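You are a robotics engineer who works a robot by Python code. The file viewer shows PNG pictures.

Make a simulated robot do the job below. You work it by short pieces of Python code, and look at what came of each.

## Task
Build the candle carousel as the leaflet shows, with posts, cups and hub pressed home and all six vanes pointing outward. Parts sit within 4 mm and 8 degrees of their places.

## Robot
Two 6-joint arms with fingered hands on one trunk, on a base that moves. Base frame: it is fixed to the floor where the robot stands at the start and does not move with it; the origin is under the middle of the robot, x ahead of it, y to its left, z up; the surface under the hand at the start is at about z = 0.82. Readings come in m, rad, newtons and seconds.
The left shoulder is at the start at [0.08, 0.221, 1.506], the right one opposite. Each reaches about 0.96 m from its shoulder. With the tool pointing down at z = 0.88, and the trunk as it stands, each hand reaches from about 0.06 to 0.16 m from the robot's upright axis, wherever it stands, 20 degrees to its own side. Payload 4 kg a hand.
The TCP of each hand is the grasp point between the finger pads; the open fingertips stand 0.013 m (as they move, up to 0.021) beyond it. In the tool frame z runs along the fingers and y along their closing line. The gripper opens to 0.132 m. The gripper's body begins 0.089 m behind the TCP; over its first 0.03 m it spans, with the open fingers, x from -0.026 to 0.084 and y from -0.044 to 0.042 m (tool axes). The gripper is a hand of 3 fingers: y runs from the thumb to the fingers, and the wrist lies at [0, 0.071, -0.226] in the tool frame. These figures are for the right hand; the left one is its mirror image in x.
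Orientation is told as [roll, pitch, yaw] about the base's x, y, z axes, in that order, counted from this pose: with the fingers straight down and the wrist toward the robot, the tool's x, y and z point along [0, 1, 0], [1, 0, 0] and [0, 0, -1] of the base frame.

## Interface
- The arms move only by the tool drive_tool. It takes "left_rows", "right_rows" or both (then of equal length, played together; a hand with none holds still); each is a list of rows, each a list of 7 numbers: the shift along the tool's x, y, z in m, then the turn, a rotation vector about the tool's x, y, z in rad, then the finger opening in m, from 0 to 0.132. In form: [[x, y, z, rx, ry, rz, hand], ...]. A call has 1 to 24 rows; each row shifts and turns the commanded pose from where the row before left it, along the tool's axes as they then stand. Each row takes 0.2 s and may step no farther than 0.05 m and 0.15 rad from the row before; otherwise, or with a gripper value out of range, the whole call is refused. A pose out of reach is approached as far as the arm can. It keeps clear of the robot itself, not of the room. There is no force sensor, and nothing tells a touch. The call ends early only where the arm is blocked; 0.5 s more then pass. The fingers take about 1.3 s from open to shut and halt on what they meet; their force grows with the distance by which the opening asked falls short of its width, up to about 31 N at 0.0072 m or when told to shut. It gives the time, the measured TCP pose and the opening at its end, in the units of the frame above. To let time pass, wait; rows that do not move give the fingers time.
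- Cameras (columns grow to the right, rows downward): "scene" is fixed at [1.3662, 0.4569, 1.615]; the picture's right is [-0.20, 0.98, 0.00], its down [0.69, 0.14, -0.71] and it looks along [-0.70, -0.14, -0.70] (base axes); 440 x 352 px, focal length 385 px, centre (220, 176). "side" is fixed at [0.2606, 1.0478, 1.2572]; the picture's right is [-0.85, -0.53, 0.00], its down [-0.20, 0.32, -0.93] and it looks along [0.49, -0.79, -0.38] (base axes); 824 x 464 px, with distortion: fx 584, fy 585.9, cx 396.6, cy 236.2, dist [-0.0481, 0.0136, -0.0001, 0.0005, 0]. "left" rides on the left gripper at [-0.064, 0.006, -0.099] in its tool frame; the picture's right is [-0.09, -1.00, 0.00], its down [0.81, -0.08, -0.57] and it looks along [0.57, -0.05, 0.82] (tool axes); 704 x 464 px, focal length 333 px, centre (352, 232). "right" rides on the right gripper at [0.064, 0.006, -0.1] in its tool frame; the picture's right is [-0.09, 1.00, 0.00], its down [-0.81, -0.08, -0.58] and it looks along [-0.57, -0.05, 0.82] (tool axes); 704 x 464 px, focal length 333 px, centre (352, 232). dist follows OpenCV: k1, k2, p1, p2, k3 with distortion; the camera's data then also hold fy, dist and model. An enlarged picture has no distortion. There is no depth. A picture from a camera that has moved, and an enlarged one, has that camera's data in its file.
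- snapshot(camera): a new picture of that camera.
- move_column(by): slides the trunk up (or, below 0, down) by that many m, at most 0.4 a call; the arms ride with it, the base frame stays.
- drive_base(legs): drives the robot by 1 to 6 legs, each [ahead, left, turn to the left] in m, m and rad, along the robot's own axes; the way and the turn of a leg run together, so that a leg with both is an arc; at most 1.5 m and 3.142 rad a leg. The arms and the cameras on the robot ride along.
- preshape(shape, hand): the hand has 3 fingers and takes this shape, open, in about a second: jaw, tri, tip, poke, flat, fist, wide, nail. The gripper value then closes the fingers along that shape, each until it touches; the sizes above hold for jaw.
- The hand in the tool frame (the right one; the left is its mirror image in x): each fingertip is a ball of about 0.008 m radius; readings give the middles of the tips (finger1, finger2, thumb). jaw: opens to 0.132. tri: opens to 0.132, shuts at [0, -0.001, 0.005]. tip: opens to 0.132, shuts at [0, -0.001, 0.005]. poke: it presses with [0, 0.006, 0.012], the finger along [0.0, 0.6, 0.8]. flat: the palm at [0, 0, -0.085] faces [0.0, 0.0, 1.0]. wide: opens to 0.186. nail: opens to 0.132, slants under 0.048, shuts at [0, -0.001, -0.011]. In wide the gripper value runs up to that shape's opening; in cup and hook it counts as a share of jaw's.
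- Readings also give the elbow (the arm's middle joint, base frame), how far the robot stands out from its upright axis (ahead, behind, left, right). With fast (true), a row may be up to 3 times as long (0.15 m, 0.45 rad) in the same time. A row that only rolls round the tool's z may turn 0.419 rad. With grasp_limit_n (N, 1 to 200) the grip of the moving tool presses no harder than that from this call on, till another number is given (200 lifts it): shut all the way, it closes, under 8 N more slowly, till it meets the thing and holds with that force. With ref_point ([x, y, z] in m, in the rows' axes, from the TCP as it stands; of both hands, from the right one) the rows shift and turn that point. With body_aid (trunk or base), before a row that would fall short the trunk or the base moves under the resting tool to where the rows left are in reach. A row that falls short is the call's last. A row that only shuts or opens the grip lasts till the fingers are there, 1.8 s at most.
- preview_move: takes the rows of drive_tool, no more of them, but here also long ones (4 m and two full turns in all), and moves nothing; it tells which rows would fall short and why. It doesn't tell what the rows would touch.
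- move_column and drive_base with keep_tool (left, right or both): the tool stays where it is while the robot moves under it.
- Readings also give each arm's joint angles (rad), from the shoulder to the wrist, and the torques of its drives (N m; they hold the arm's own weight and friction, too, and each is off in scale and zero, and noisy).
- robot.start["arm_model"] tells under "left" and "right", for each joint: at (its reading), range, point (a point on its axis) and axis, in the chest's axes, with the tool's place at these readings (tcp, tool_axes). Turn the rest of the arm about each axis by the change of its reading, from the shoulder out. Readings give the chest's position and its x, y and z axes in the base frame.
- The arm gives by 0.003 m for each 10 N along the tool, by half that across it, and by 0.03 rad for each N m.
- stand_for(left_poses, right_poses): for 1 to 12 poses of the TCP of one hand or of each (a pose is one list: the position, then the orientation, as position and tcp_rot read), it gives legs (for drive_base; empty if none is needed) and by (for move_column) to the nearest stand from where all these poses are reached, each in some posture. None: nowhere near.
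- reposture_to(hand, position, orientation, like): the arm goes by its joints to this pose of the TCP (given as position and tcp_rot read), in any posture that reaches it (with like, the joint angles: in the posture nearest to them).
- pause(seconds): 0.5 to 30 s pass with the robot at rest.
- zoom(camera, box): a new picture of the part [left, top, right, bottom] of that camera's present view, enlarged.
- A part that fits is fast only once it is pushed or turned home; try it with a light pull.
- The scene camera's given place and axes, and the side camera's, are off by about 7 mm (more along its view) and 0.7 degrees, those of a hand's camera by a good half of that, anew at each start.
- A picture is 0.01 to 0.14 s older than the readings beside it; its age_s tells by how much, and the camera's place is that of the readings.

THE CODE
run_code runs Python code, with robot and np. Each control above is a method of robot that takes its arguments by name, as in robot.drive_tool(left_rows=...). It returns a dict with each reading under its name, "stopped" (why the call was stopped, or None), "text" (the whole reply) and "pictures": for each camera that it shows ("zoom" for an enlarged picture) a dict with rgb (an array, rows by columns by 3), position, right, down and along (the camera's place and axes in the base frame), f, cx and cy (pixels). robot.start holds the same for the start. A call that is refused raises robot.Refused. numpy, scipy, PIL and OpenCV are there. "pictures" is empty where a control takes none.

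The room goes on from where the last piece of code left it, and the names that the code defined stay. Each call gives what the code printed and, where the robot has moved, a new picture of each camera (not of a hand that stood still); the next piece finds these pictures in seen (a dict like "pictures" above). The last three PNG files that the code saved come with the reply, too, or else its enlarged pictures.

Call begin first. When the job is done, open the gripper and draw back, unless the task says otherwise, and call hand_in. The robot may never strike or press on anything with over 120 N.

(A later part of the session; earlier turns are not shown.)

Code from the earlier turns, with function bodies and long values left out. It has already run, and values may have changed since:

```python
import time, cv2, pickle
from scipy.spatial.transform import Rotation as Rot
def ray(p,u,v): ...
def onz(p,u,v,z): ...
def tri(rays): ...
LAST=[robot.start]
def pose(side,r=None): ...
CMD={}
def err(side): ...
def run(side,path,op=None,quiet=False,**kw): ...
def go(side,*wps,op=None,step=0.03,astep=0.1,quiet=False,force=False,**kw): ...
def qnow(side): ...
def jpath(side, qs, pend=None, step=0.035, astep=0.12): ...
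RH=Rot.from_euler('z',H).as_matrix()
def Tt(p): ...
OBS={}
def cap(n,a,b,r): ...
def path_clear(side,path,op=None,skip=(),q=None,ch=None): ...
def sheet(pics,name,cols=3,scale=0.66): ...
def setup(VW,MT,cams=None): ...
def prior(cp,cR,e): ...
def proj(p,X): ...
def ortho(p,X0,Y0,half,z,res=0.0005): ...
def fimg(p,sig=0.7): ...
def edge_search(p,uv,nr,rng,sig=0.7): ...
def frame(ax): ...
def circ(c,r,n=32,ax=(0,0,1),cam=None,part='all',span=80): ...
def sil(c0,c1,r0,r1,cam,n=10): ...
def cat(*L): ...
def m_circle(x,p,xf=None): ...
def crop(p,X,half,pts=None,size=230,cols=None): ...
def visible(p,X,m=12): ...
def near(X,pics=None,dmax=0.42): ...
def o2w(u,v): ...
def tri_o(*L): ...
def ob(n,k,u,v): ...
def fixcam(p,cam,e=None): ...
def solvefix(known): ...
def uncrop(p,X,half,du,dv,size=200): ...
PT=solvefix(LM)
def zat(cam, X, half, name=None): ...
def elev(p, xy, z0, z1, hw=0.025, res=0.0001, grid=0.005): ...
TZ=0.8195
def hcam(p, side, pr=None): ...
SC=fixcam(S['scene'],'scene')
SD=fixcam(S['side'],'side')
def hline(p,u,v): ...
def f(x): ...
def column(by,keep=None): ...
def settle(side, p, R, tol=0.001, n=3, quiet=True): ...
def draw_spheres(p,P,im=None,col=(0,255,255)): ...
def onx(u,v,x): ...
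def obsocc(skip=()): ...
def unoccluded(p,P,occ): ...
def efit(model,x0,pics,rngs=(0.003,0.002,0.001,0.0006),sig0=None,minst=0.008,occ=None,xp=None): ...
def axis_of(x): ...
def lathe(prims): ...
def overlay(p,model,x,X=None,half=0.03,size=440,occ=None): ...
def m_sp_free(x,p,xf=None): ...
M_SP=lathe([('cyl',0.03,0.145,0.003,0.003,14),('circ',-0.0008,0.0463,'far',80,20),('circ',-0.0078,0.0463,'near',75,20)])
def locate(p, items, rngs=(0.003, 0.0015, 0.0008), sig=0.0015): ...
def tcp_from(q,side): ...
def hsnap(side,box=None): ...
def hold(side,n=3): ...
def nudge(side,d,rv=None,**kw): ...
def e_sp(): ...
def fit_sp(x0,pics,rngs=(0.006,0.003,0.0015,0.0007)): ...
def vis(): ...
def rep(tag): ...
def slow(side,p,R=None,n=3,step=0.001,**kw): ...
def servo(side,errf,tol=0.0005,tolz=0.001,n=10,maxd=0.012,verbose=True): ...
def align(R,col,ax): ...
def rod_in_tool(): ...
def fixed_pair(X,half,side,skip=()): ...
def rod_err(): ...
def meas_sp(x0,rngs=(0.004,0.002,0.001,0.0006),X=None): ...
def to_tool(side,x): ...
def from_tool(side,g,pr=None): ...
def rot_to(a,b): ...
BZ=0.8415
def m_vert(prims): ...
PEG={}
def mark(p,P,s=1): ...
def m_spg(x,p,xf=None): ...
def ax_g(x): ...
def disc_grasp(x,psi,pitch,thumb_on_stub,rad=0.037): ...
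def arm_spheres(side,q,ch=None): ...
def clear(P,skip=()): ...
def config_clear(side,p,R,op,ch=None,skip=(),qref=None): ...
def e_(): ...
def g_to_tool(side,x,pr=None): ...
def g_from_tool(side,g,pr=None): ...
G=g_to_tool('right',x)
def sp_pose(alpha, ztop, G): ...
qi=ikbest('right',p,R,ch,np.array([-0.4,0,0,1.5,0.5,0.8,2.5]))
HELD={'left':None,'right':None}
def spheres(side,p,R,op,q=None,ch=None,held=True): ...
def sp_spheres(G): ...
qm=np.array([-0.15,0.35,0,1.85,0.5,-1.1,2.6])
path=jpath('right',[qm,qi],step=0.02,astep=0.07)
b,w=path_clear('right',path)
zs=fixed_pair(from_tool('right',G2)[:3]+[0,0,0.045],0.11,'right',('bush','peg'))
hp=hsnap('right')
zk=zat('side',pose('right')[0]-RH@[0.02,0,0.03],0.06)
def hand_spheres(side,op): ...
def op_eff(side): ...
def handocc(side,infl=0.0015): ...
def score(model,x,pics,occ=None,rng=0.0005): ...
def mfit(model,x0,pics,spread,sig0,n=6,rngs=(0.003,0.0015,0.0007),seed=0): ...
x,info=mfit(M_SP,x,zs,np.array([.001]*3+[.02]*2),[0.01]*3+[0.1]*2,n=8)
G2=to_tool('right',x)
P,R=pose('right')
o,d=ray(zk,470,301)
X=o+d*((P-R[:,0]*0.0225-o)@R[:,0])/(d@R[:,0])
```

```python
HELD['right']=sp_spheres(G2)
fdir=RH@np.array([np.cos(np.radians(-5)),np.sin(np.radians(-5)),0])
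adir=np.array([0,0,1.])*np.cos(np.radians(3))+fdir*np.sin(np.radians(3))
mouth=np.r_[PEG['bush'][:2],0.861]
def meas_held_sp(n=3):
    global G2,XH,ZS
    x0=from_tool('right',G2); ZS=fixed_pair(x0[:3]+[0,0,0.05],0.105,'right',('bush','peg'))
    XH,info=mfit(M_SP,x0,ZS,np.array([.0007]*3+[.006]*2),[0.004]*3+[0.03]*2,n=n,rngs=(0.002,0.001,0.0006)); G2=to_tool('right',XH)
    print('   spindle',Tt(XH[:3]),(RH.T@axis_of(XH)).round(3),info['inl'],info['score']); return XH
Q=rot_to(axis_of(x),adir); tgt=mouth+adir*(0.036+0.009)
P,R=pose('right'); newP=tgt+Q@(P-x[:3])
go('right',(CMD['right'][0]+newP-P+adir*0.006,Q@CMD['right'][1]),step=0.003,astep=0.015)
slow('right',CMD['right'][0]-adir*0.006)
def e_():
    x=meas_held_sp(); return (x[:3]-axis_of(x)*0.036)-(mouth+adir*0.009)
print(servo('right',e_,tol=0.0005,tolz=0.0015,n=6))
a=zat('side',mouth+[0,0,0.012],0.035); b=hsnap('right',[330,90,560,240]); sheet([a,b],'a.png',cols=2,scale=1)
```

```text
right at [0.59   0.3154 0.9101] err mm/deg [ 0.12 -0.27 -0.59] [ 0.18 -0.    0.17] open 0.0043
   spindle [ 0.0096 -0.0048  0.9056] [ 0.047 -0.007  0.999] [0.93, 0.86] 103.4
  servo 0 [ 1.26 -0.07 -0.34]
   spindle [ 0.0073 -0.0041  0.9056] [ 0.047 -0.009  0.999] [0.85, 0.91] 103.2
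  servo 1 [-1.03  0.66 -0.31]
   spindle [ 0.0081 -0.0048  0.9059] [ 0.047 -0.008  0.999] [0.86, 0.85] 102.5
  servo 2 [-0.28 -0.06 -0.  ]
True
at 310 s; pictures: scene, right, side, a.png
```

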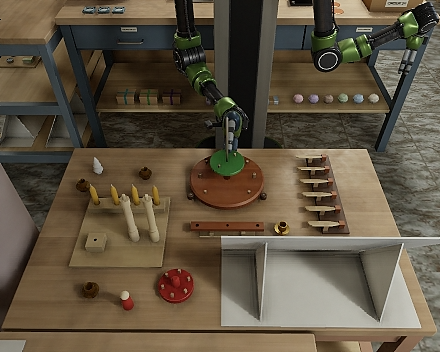

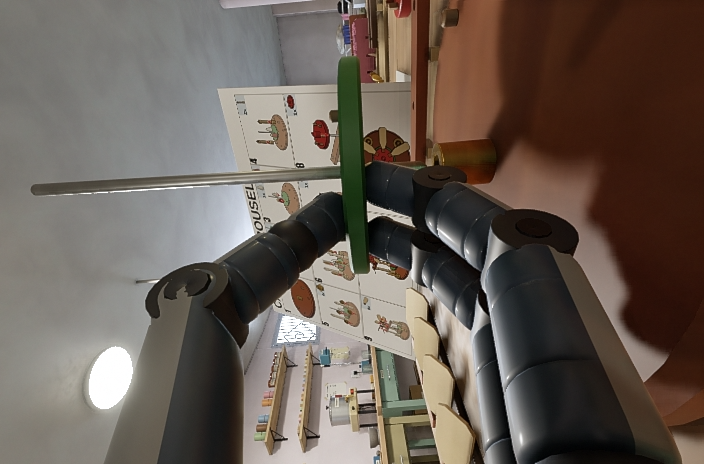

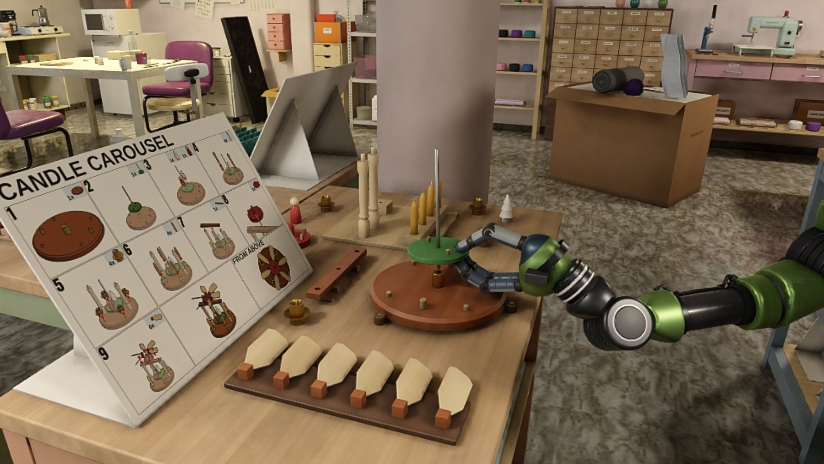

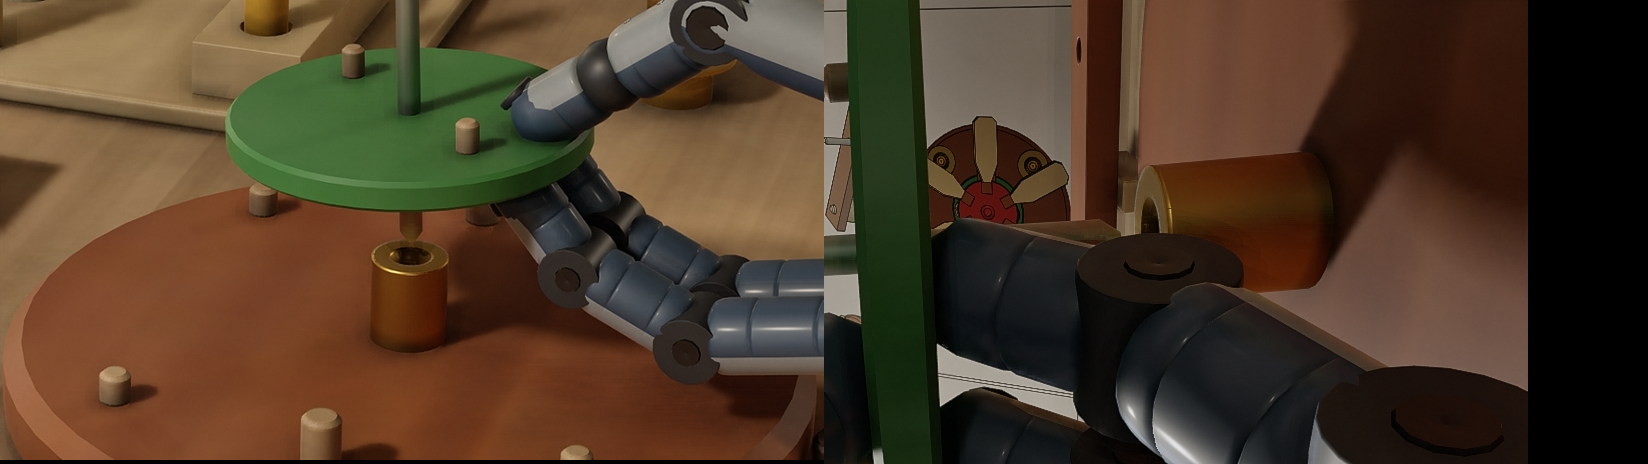

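```python
P,R=pose('right'); res=clear(spheres('right',P-adir*0.015,R,0.003,qnow('right'),held=False)); print({k:round(float(res[k]),4) for k in sorted(res,key=res.get)[:4]})
for d in (0.009,0.006):
    slow('right',CMD['right'][0]-adir*d,step=0.001); x=meas_held_sp(); print(err('right'),'tip',Tt(x[:3]-axis_of(x)*0.036),G2)
a=zat('side',mouth-RH@[0.035,0,0],0.045); sheet([a,hsnap('right')],'a.png',cols=2,scale=1)
```

```text
{'base': 0.0006, 'bush': 0.0222, 'table': 0.0226, 'pegcNL': 0.0266}
   spindle [ 0.0087 -0.0045  0.8981] [ 0.047 -0.008  0.999] [0.71, 0.78] 97.8
(array([ 0.8684, -0.0663, -0.2871]), array([0.168 , 0.0552, 0.1122])) tip [ 0.007  -0.0042  0.8621] (array([ 0.0012, -0.0036,  0.0408]), array([ 0.0139, -0.9999,  0.0091]))
   spindle [ 0.0079 -0.0043  0.8931] [ 0.045 -0.008  0.999] [0.75, 0.78] 98.6
(array([0.3808, 0.0659, 1.2047]), array([ 0.1967, -0.0563,  0.1126])) tip [ 0.0063 -0.004   0.8571] (array([ 0.0013, -0.0031,  0.0408]), array([ 0.013 , -0.9999,  0.0086]))
at 313 s; pictures: scene, right, side, a.png
```

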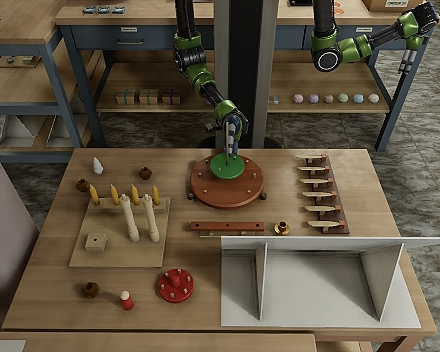

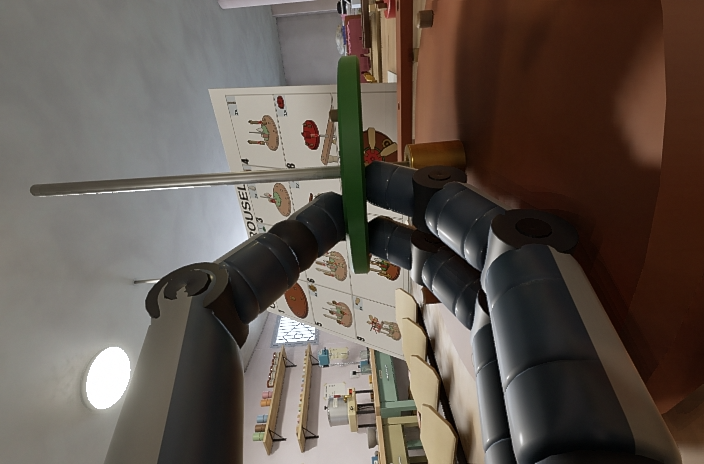

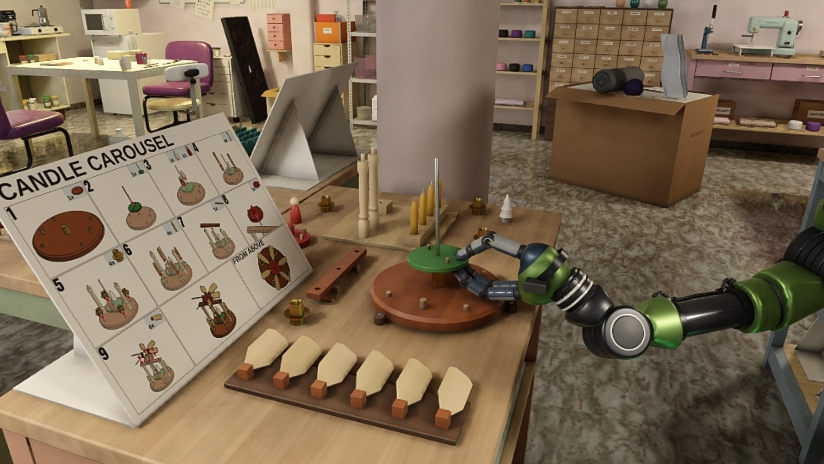

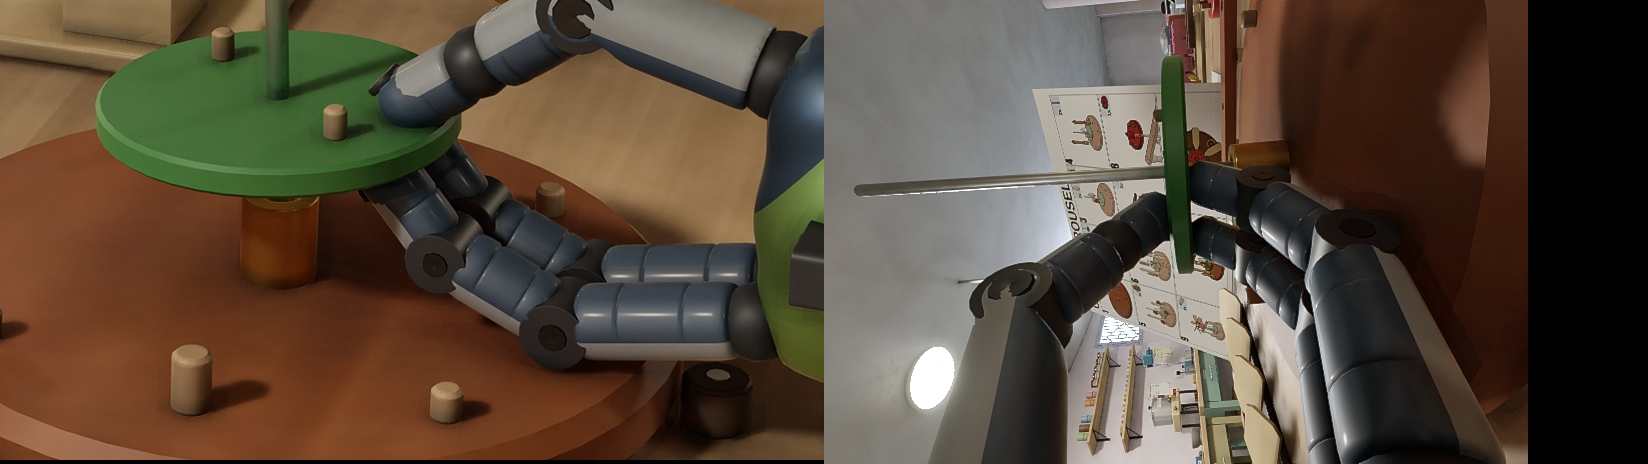

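```python
def knuckle():
    P,R=pose('right'); return (P+R@np.array([0,0.0386,-0.041]))[2]-0.009-BZ
slow('right',CMD['right'][0]-adir*0.002,step=0.0007,grasp_limit_n=10); x=meas_held_sp(); print('tip',Tt(x[:3]-axis_of(x)*0.036),'knuckle',knuckle(),err('right')[0])
side_ax=np.cross([0,0,1.],fdir)
for k in range(3):
    P,R=pose('right'); piv=P+R@np.array([0,0,0.004]); Q=Rot.from_rotvec(side_ax*np.radians(2.5)).as_matrix()
    lean=np.degrees(np.arctan2(axis_of(x)@fdir,1))
    dz=-min(0.003,max(0.0,knuckle()+0.002-0.0015))
    slow('right',piv+Q@(CMD['right'][0]-piv)+[0,0,dz]+fdir*(0.0008 if lean<4 else 0),Q@CMD['right'][1],n=5)
    x=meas_held_sp(5); print('tip',Tt(x[:3]-axis_of(x)*0.036),'knuckle',round(knuckle(),4),err('right')[0].round(1),'in hand',G2[1].round(3),G2[0].round(4))
a=zat('side',mouth-RH@[0.035,0,0],0.045); sheet([a,hsnap('right')],'a.png',cols=2,scale=1)
```

```text
spindle [ 0.0082 -0.0043  0.8928] [ 0.054 -0.011  0.998] [0.81, 0.74] 101.9
tip [ 0.0063 -0.0039  0.8569] knuckle 0.0033279579962234296 [-0.0151  0.0767  2.7019]
   spindle [ 0.0098 -0.0049  0.8888] [ 0.11  -0.017  0.994] [0.81, 0.58] 98.5
tip [ 0.0058 -0.0043  0.853 ] knuckle 0.0009 [ 2.3 -0.2  1.4] in hand [ 0.019 -0.999  0.038] [ 0.0011 -0.0048  0.0401]
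   spindle [ 0.0101 -0.0047  0.8872] [ 0.117 -0.017  0.993] [0.51, 0.91] 85.2
tip [ 0.0059 -0.0041  0.8514] knuckle 0.0024 [ 1.5 -1.1  2.1] in hand [ 0.02  -1.     0.001] [ 0.0002 -0.0056  0.0412]
   spindle [ 0.0107 -0.0044  0.8852] [ 0.131 -0.01   0.991] [0.54, 0.73] 62.5
tip [ 0.006  -0.004   0.8495] knuckle 0.0031 [0.6 0.4 3.5] in hand [ 0.013 -0.999 -0.029] [ 0.0015 -0.0069  0.0424]
at 319 s; pictures: scene, right, side, a.png
```

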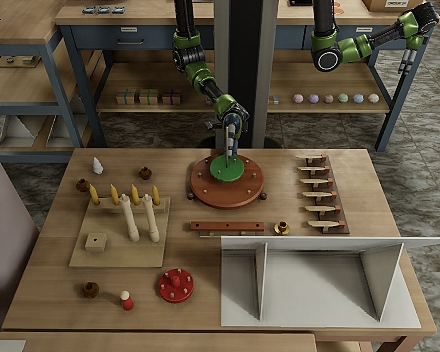

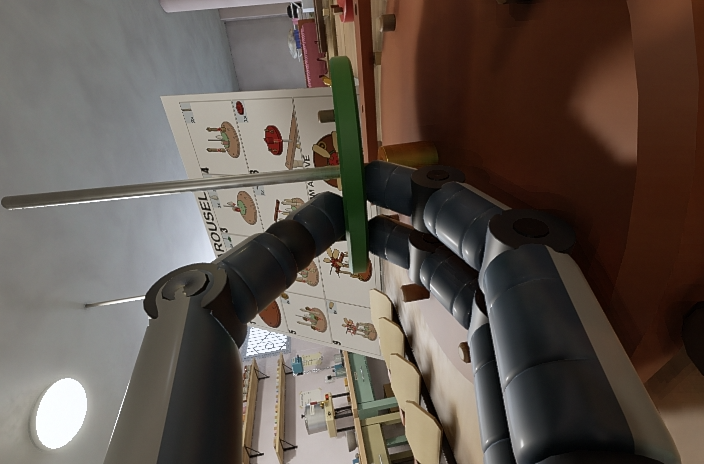

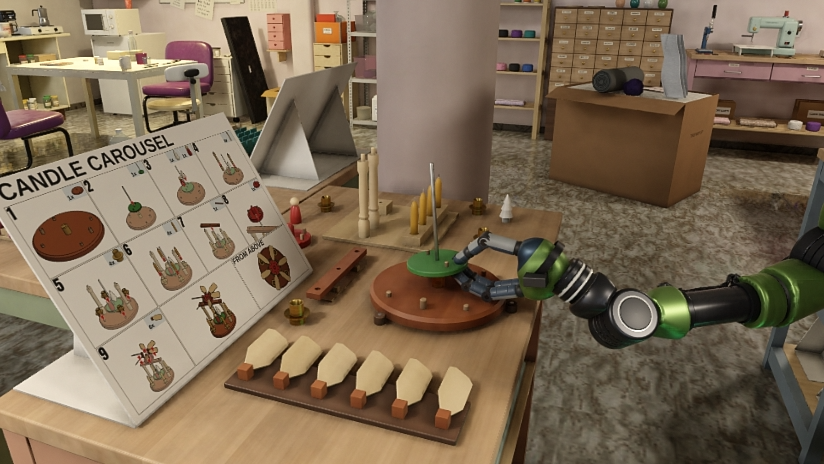

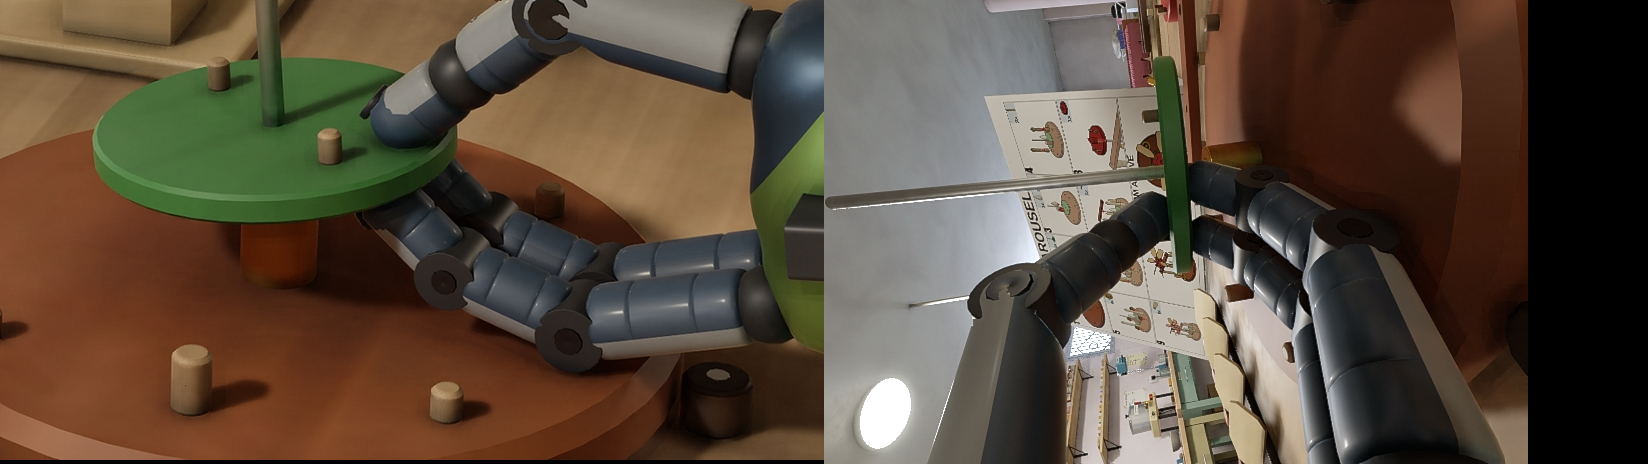

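```python
P,R=pose('right'); piv=P+R@np.array([0,0.01,0.004]); Q=Rot.from_rotvec(side_ax*np.radians(5)).as_matrix()
slow('right',piv+Q@(CMD['right'][0]-piv)+[0,0,0.001],Q@CMD['right'][1],n=6,op=0.012)
def meas_sp_free(x0,n=8,sp=0.03):
    global ZS
    ZS=fixed_pair(x0[:3]+[0,0,0.05],0.105,'right',('bush','peg','spindle'))
    x,info=mfit(M_SP,x0,ZS,np.array([.001,.001,.002,sp,sp]),[0.004,0.004,0.01,0.1,0.1],n=n,rngs=(0.004,0.002,0.001,0.0006))
    print('   spindle',Tt(x[:3]),(RH.T@axis_of(x)).round(3),info['inl'],info['score'],'tip',Tt(x[:3]-axis_of(x)*0.036)); return x
x=meas_sp_free(np.r_[x[:2],x[2]-0.002,0.07,0.0]); print(knuckle(),err('right'),LAST[0]['right_fingertips'])
a=zat('side',mouth-RH@[0.035,0,0],0.045); sheet([a,hsnap('right')]+[overlay(z_,M_SP,x,x[:3]+[0,0,0.04],0.1,460) for z_ in ZS],'a.png',cols=2,scale=1)
```

```text
spindle [ 0.0081 -0.0044  0.8809] [0.063 0.003 0.998] [0.86, 0.69] 94.4 tip [ 0.0059 -0.0045  0.845 ]
0.005014327258469065 (array([ 2.0857, -0.647 , -0.2352]), array([-0.1534, -0.2946, -0.0525])) [[0.012, 0.0149, 0.0049], [-0.012, 0.0149, 0.0062], [0.0, -0.0139, 0.0039]]
at 321 s; pictures: scene, right, side, a.png
```

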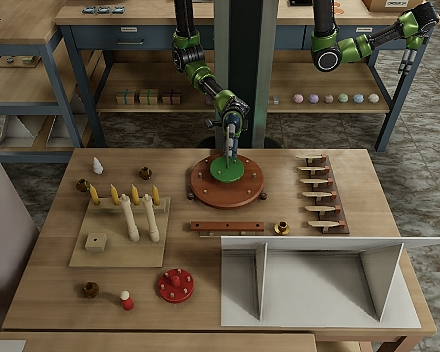

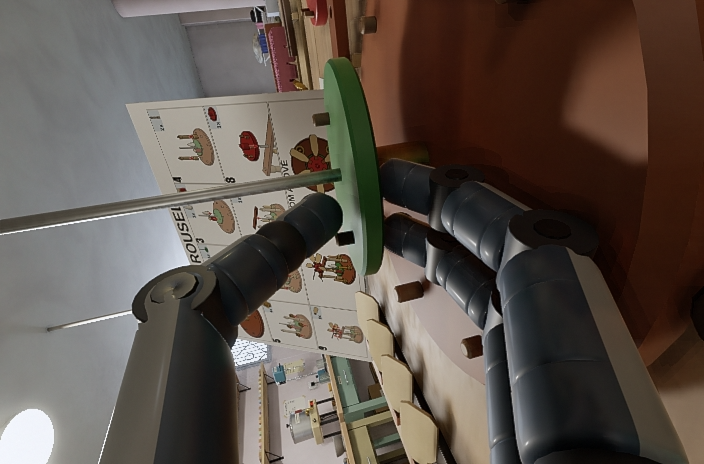

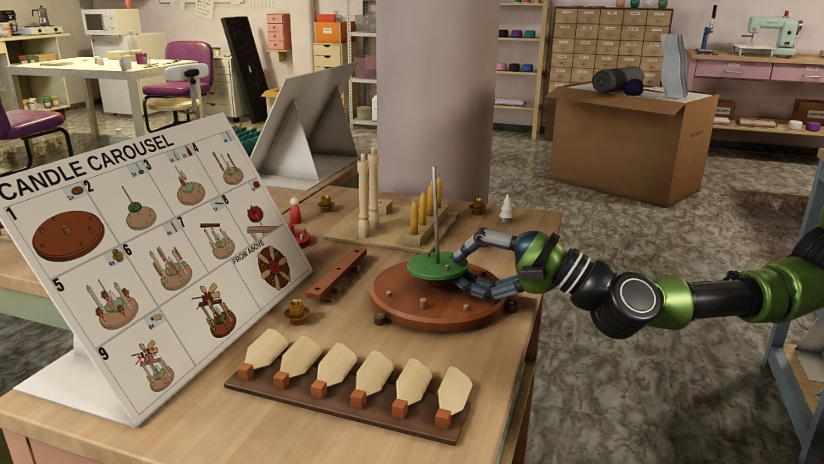

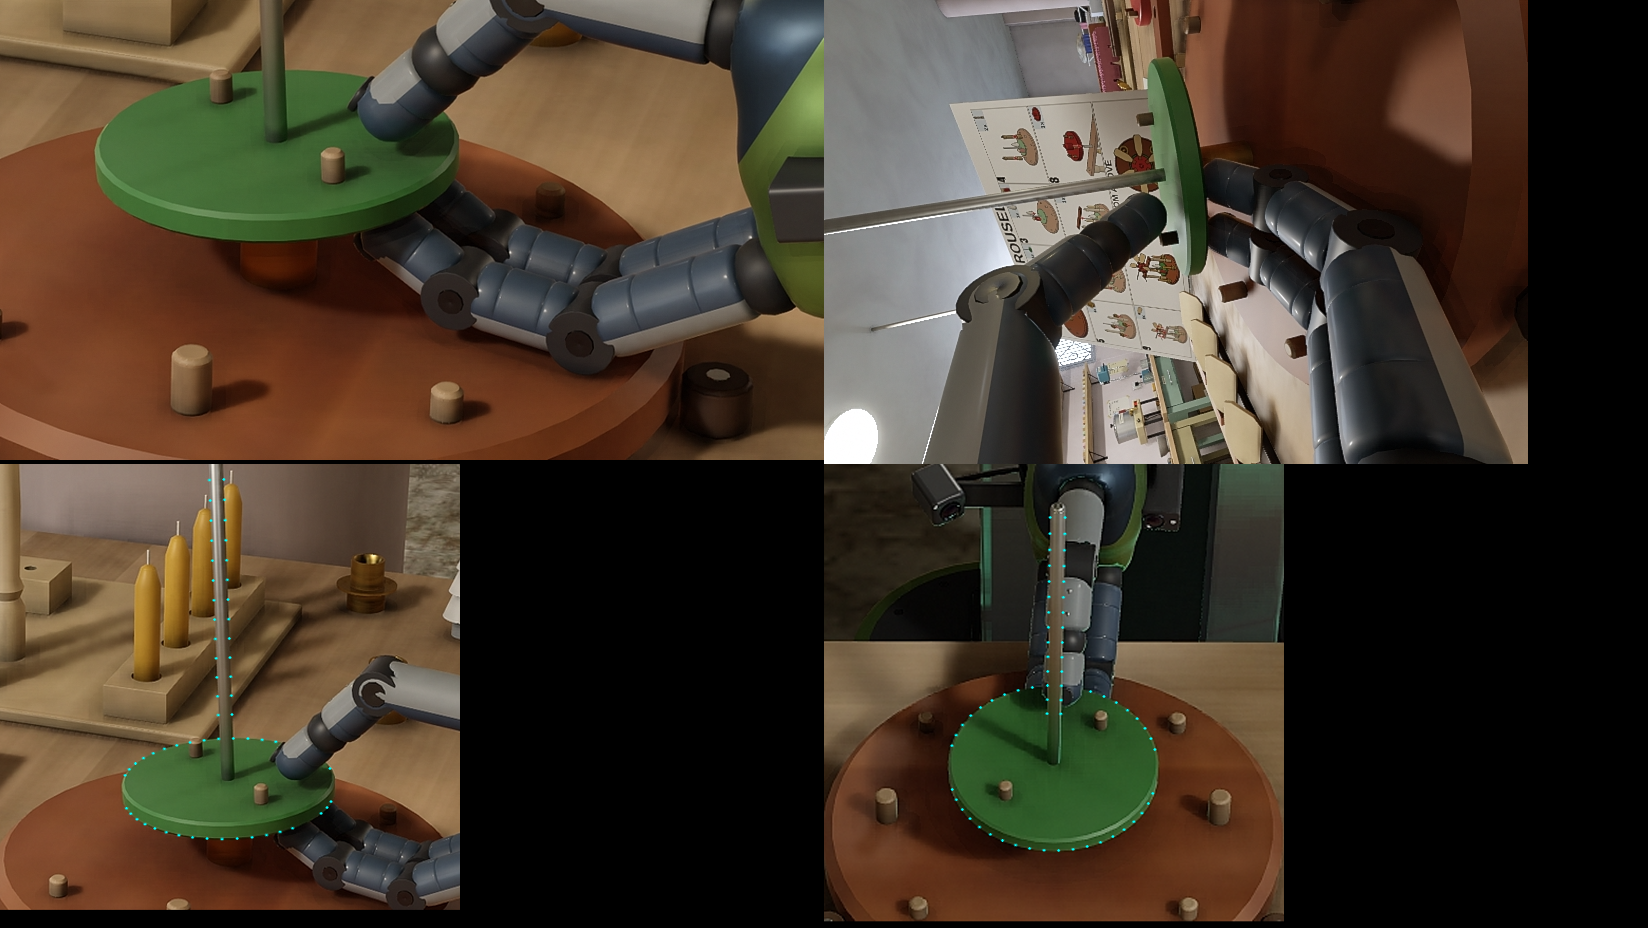

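```python
HELD['right']=None
P,R=pose('right'); piv=P+R@np.array([0,0.01,0.004]); Q=Rot.from_rotvec(side_ax*np.radians(4)).as_matrix()
slow('right',piv+Q@(CMD['right'][0]-piv)+[0,0,-0.004]-fdir*0.003,Q@CMD['right'][1],n=6,op=0.017)
slow('right',CMD['right'][0]-fdir*0.022,step=0.0015)
go('right',(CMD['right'][0]-fdir*0.02+[0,0,0.01],None),step=0.005)
x=meas_sp_free(np.r_[x[:2],x[2]-0.003,0.04,0.0])
a=zat('side',mouth,0.045); sheet([a,hsnap('right')]+[overlay(z_,M_SP,x,x[:3]+[0,0,0.04],0.1,460) for z_ in ZS],'a.png',cols=2,scale=1)
```

```text
right at [0.5452 0.3104 0.8882] err mm/deg [-0.32 -0.21 -0.95] [-0.33 -0.07  0.07] open 0.0172
   spindle [ 0.008  -0.0043  0.8807] [ 0.057 -0.     0.998] [0.86, 0.71] 108.0 tip [ 0.0059 -0.0043  0.8448]
at 328 s; pictures: scene, right, side, a.png
```

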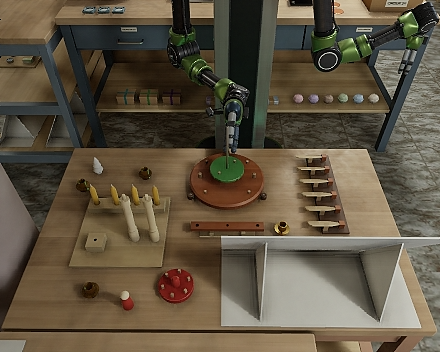

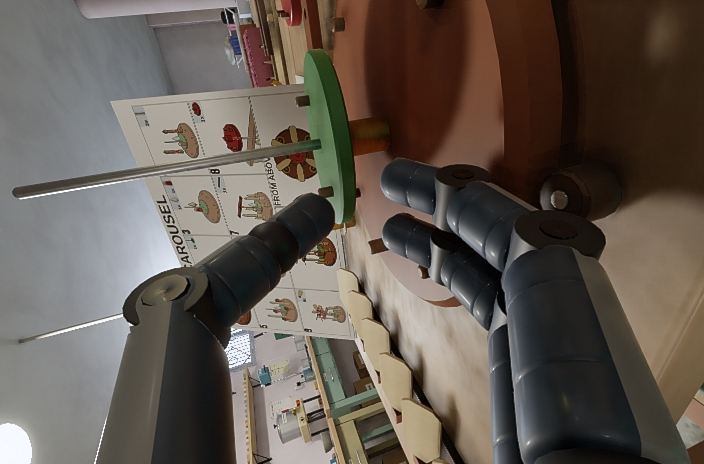

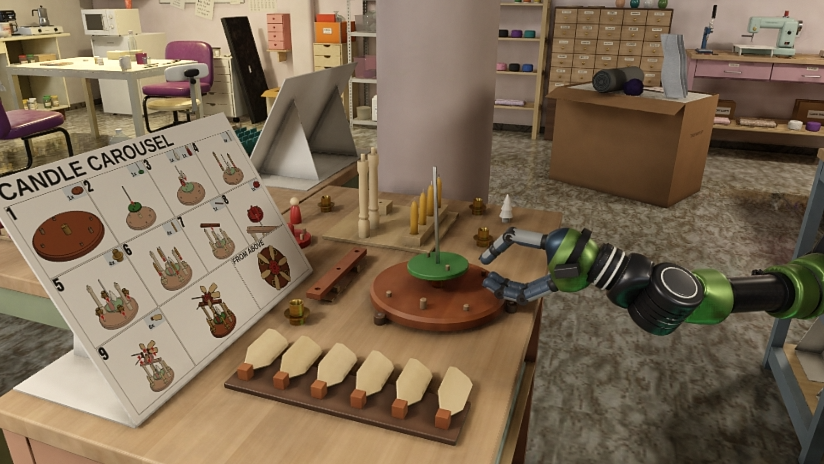

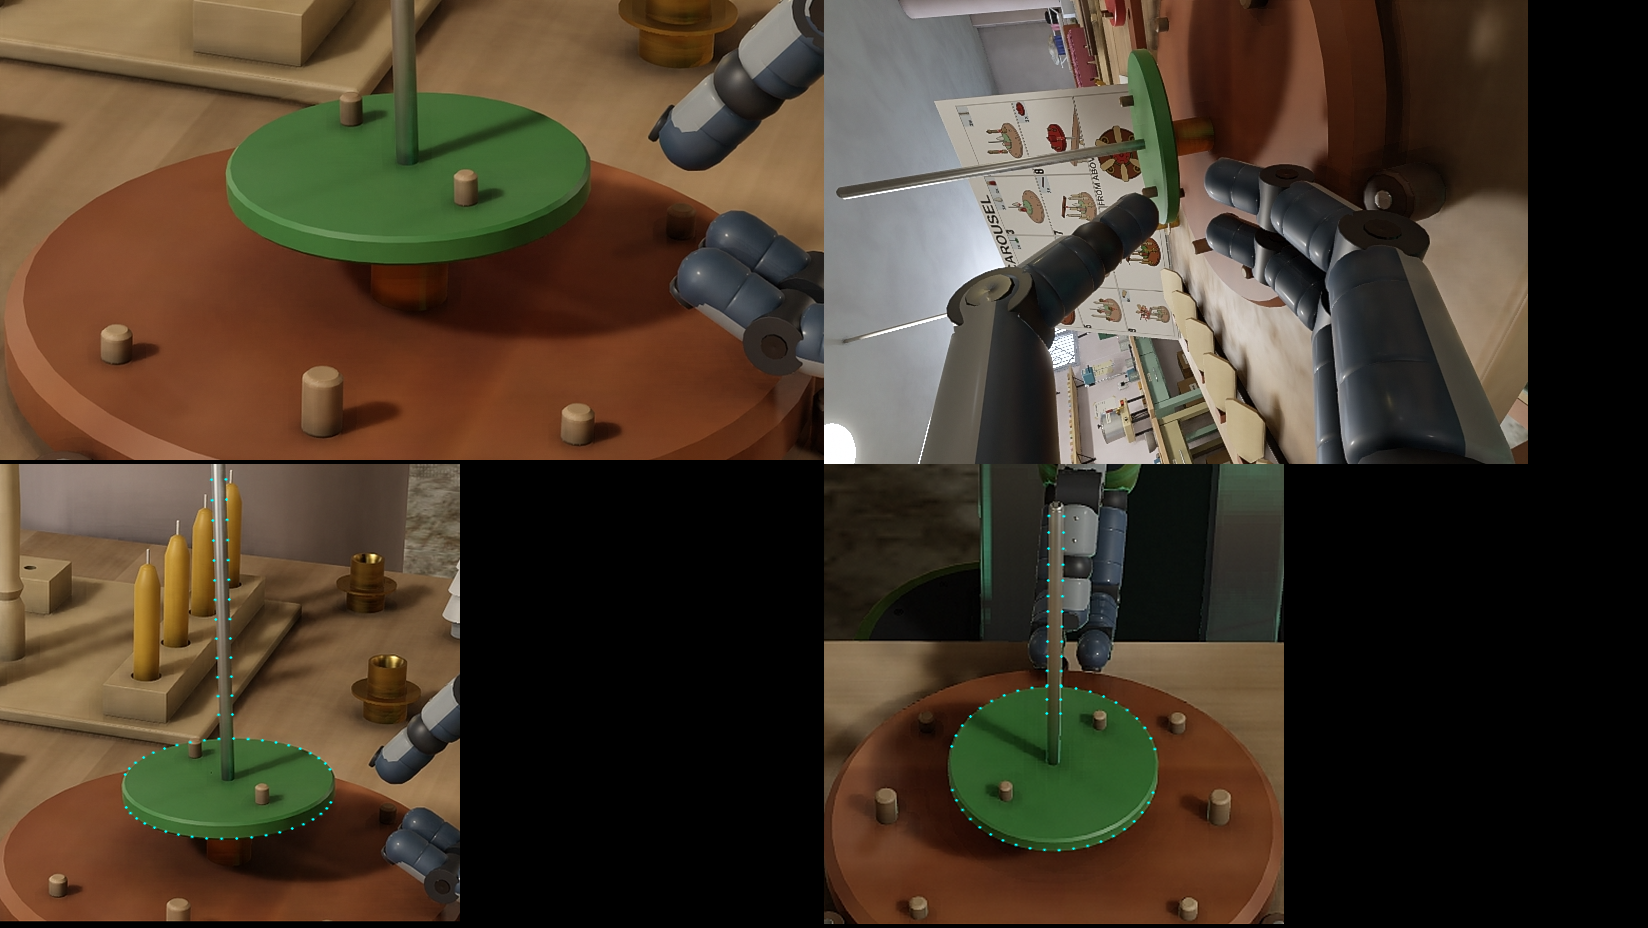

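```python
XS=x.copy()
def set_spindle(x):
    for k in list(OBS):
        if k.startswith('spindle'): del OBS[k]
    a=axis_of(x); cap('spindle',x[:3],x[:3]+a*0.15,0.0035); u,v,_=frame(a)
    for k,t in enumerate(np.linspace(0,np.pi,10,endpoint=False)):
        e=np.cos(t)*u+np.sin(t)*v; cap(f'spindle_d{k}',x[:3]-a*0.004+0.042*e,x[:3]-a*0.004-0.042*e,0.005)
set_spindle(XS)
go('right',(CMD['right'][0]-fdir*0.04+[0,0,0.06],None),step=0.015)
column(0.17)
A,_=tri([ray(SC,221.5,237),ray(SD,223,112.5)]); B=onz(SD,314,271,TZ+0.003); Cc=onz(SD,135,427,TZ+0.003); print(Tt(A),Tt(B),Tt(Cc))
eu=(B-Cc)/np.linalg.norm(B-Cc); ev=(A-B)-eu*((A-B)@eu); Hh=np.linalg.norm(ev); ev/=Hh; Wd=np.linalg.norm(B-Cc); print(Wd,Hh)
def leaf(u0,u1,v0,v1,res=0.00015):
    cen=Cc+eu*(u0+u1)/2+ev*(v0+v1)/2; p=zat('side',cen,0.06)
    a=np.arange(u0,u1,res); b=np.arange(v1,v0,-res); P=Cc+a[None,:,None]*eu+b[:,None,None]*ev
    uv=(proj(p,P.reshape(-1,3))-0.5).astype(np.float32).reshape(len(b),len(a),2); return cv2.remap(p['rgb'],uv[...,0],uv[...,1],cv2.INTER_CUBIC)
w4=Wd/4
sheet([leaf(w4,2*w4,0.175,0.27,0.0002),leaf(2*w4,3*w4,0.175,0.27,0.0002),leaf(3*w4,Wd,0.09,0.185,0.0002),leaf(0.14,0.14+w4,0.0,0.095,0.0002),leaf(0.3,0.3+w4,0.0,0.095,0.0002),leaf(0.02,0.02+w4,0.0,0.095,0.0002)],'a.png',scale=1)
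```

```text
right at [0.5058 0.3069 0.948 ] err mm/deg [ 0.07  0.39 -1.15] [-0.34 -0.13  0.07] open 0.0172
chest [-0.0322, 0.2556, 1.4492] [-0.703, 0.137]
[ 0.3833 -0.0123  1.0845] [ 0.2322 -0.017   0.8225] [0.2286 0.4065 0.8225]
0.4235251305946035 0.30242801624054116
at 333 s; pictures: scene, right, left, side, a.png
```

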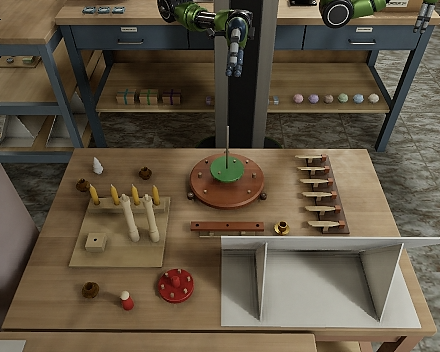

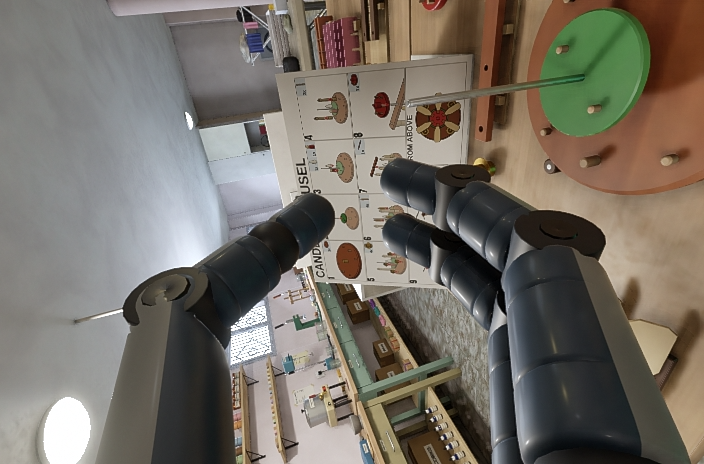

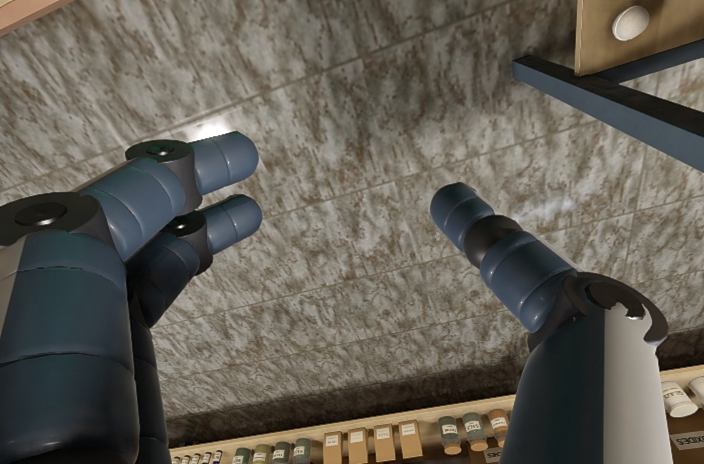

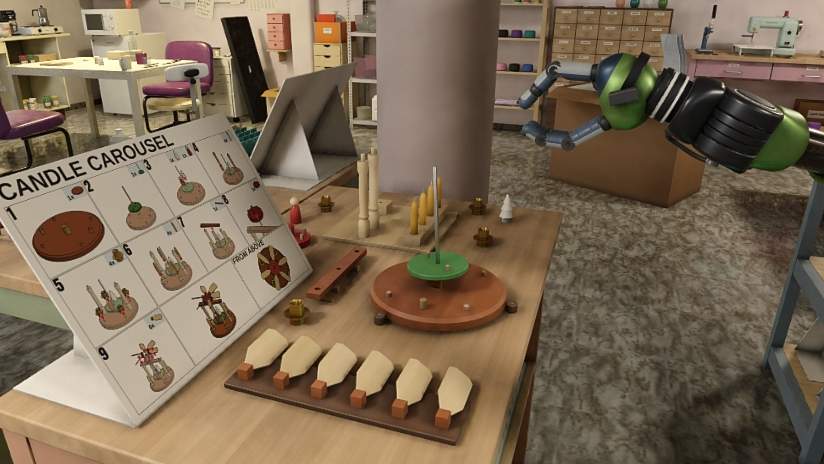

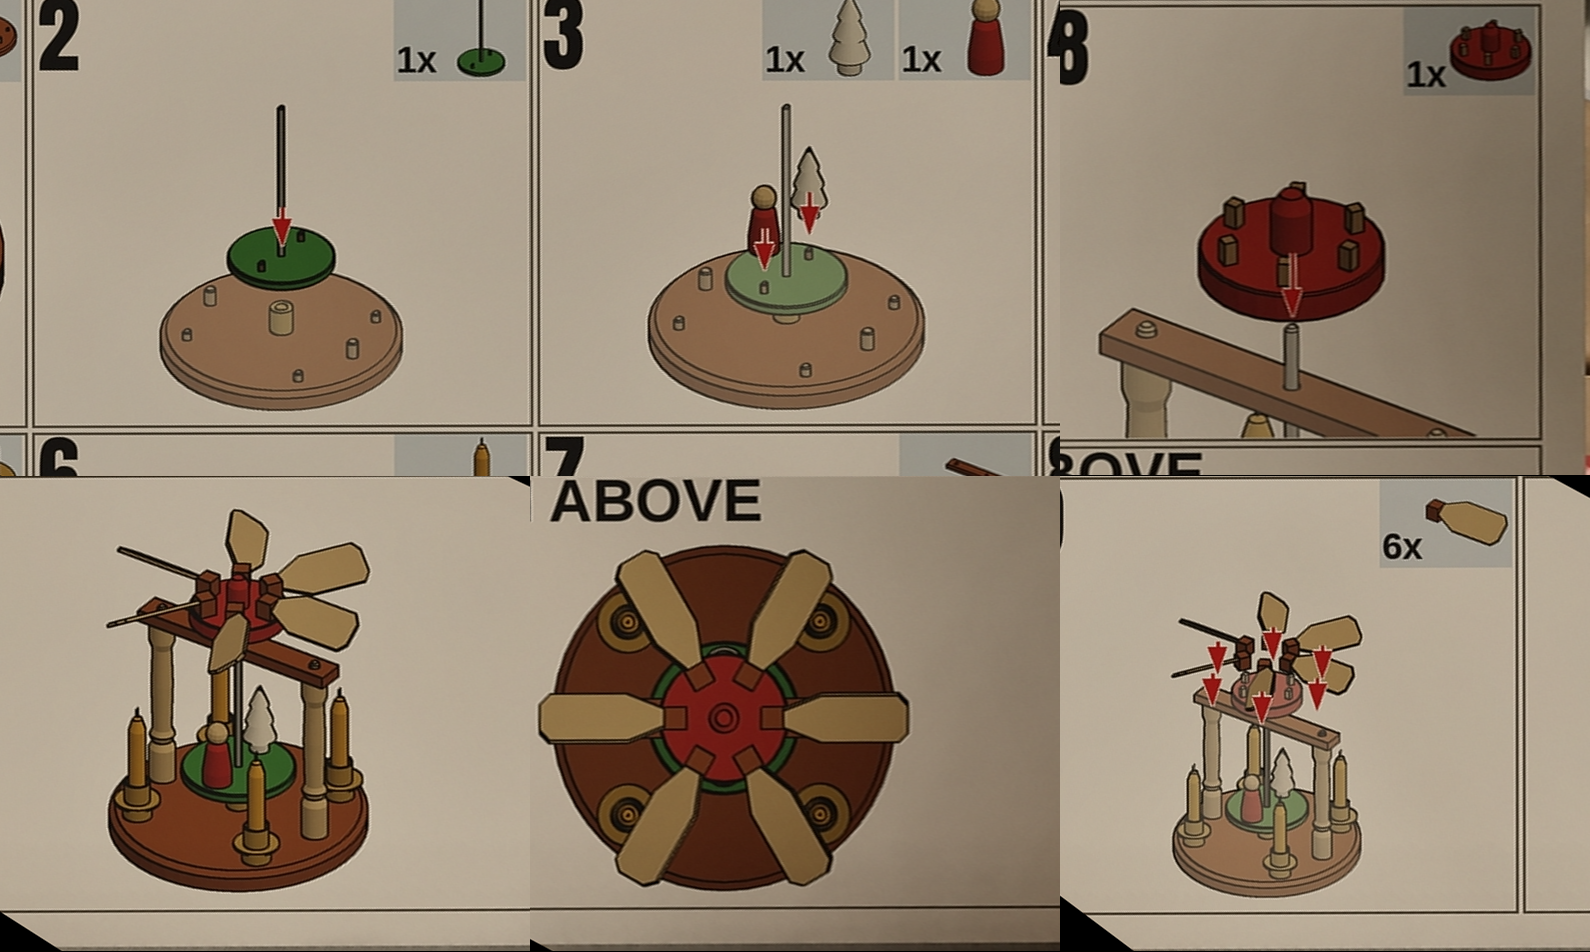

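```python
PR={}
PR['tree']=[('cyl',0.001,0.005,0.008,0.008,3),('circ',0,0.008,'near',55,5),('cyl',0.0125,0.024,0.0137,0.0097,6),('circ',0.0115,0.014,'near',70,8),('cyl',0.0285,0.039,0.0111,0.0071,6),('circ',0.0275,0.0115,'near',60,6),('cyl',0.0435,0.058,0.0076,0.0016,6)]
PR['fig']=[('cyl',0.001,0.011,0.012,0.012,5),('circ',0,0.012,'near',70,10),('cyl',0.014,0.032,0.0118,0.0093,7),('sph',0.0468,0.0092,14)]
PR['cup']=[('cyl',0.001,0.006,0.012,0.012,3),('circ',0,0.012,'near',60,8),('circ',0.0138,0.019,'near',80,14),('circ',0.0152,0.019,'far',85,14),('cyl',0.022,0.031,0.0104,0.0104,5),('circ',0.032,0.0104,'far',80,10),('circ',0.032,0.009,'near',60,6)]
PR['post']=[('cyl',0.002,0.028,0.011,0.011,8),('circ',0,0.011,'near',65,8),('cyl',0.05,0.088,0.0081,0.009,7),('cyl',0.092,0.123,0.009,0.0081,6),('cyl',0.134,0.149,0.0105,0.0105,5),('cyl',0.154,0.162,0.004,0.004,3)]
PR['candle']=[('cyl',0.002,0.067,0.007,0.007,16),('circ',0,0.007,'near',60,6),('cyl',0.071,0.077,0.0064,0.0046,3)]
MOD={k:lathe(v) for k,v in PR.items()}
PART={}
def fitpart(kind,x0,skip,side='right',half=0.05,hc=0.025,n=3,spread=0.0007,tsp=0.0,sig=(0.003,0.003,0.0005,0.002,0.002),extra=(),rngs=(0.002,0.001,0.0005),model=None):
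    global ZS
    X=x0[:3]+axis_of(x0)*hc; ZS=[zat('side',X,half),zat('scene',X,half)]
    occ=np.r_[handocc('right'),handocc('left'),obsocc(skip)]
    for z_ in ZS: z_['occ']=occ
    ZS=ZS+list(extra)
    return mfit(model or MOD[kind],x0,ZS,np.array([spread]*3+[tsp]*2),sig,n=n,rngs=rngs)
ims=[]
for n,kind,z0,hc,half in (('tree','tree',TZ,0.03,0.04),('head','fig',TZ,0.03,0.04),('cupA','cup',TZ,0.016,0.03),('cupB','cup',TZ,0.016,0.03),('cupC','cup',TZ,0.016,0.03),('cupD','cup',TZ,0.016,0.03)):
    x,info=fitpart(kind,np.r_[PT[n][:2],z0,0,0],(n,),hc=hc); PART[n]=x; print(n,Tt(x[:3]),x[3:],info['inl'],info['n'])
    ims+=[overlay(z_,MOD[kind],x,x[:3]+[0,0,hc],half,300) for z_ in ZS]
sheet(ims,'a.png',cols=6,scale=1)
```

```text
tree [-0.0284 -0.3813  0.8197] [-0.0007 -0.0018] [0.8, 0.89] [61, 55]
head [ 0.3828 -0.2166  0.8193] [-0.0074 -0.0006] [0.69, 0.77] [35, 47]
cupA [0.1766 0.1371 0.8195] [0.0002 0.0005] [0.85, 0.89] [60, 36]
cupB [-0.0116 -0.2403  0.8194] [0.0005 0.0004] [0.86, 0.84] [64, 64]
cupC [ 0.0395 -0.4079  0.8195] [-0.      0.0006] [0.74, 0.89] [62, 57]
cupD [ 0.3558 -0.3038  0.8199] [-0.0003  0.0008] [0.83, 0.81] [64, 62]
at 333 s; pictures: a.png
```

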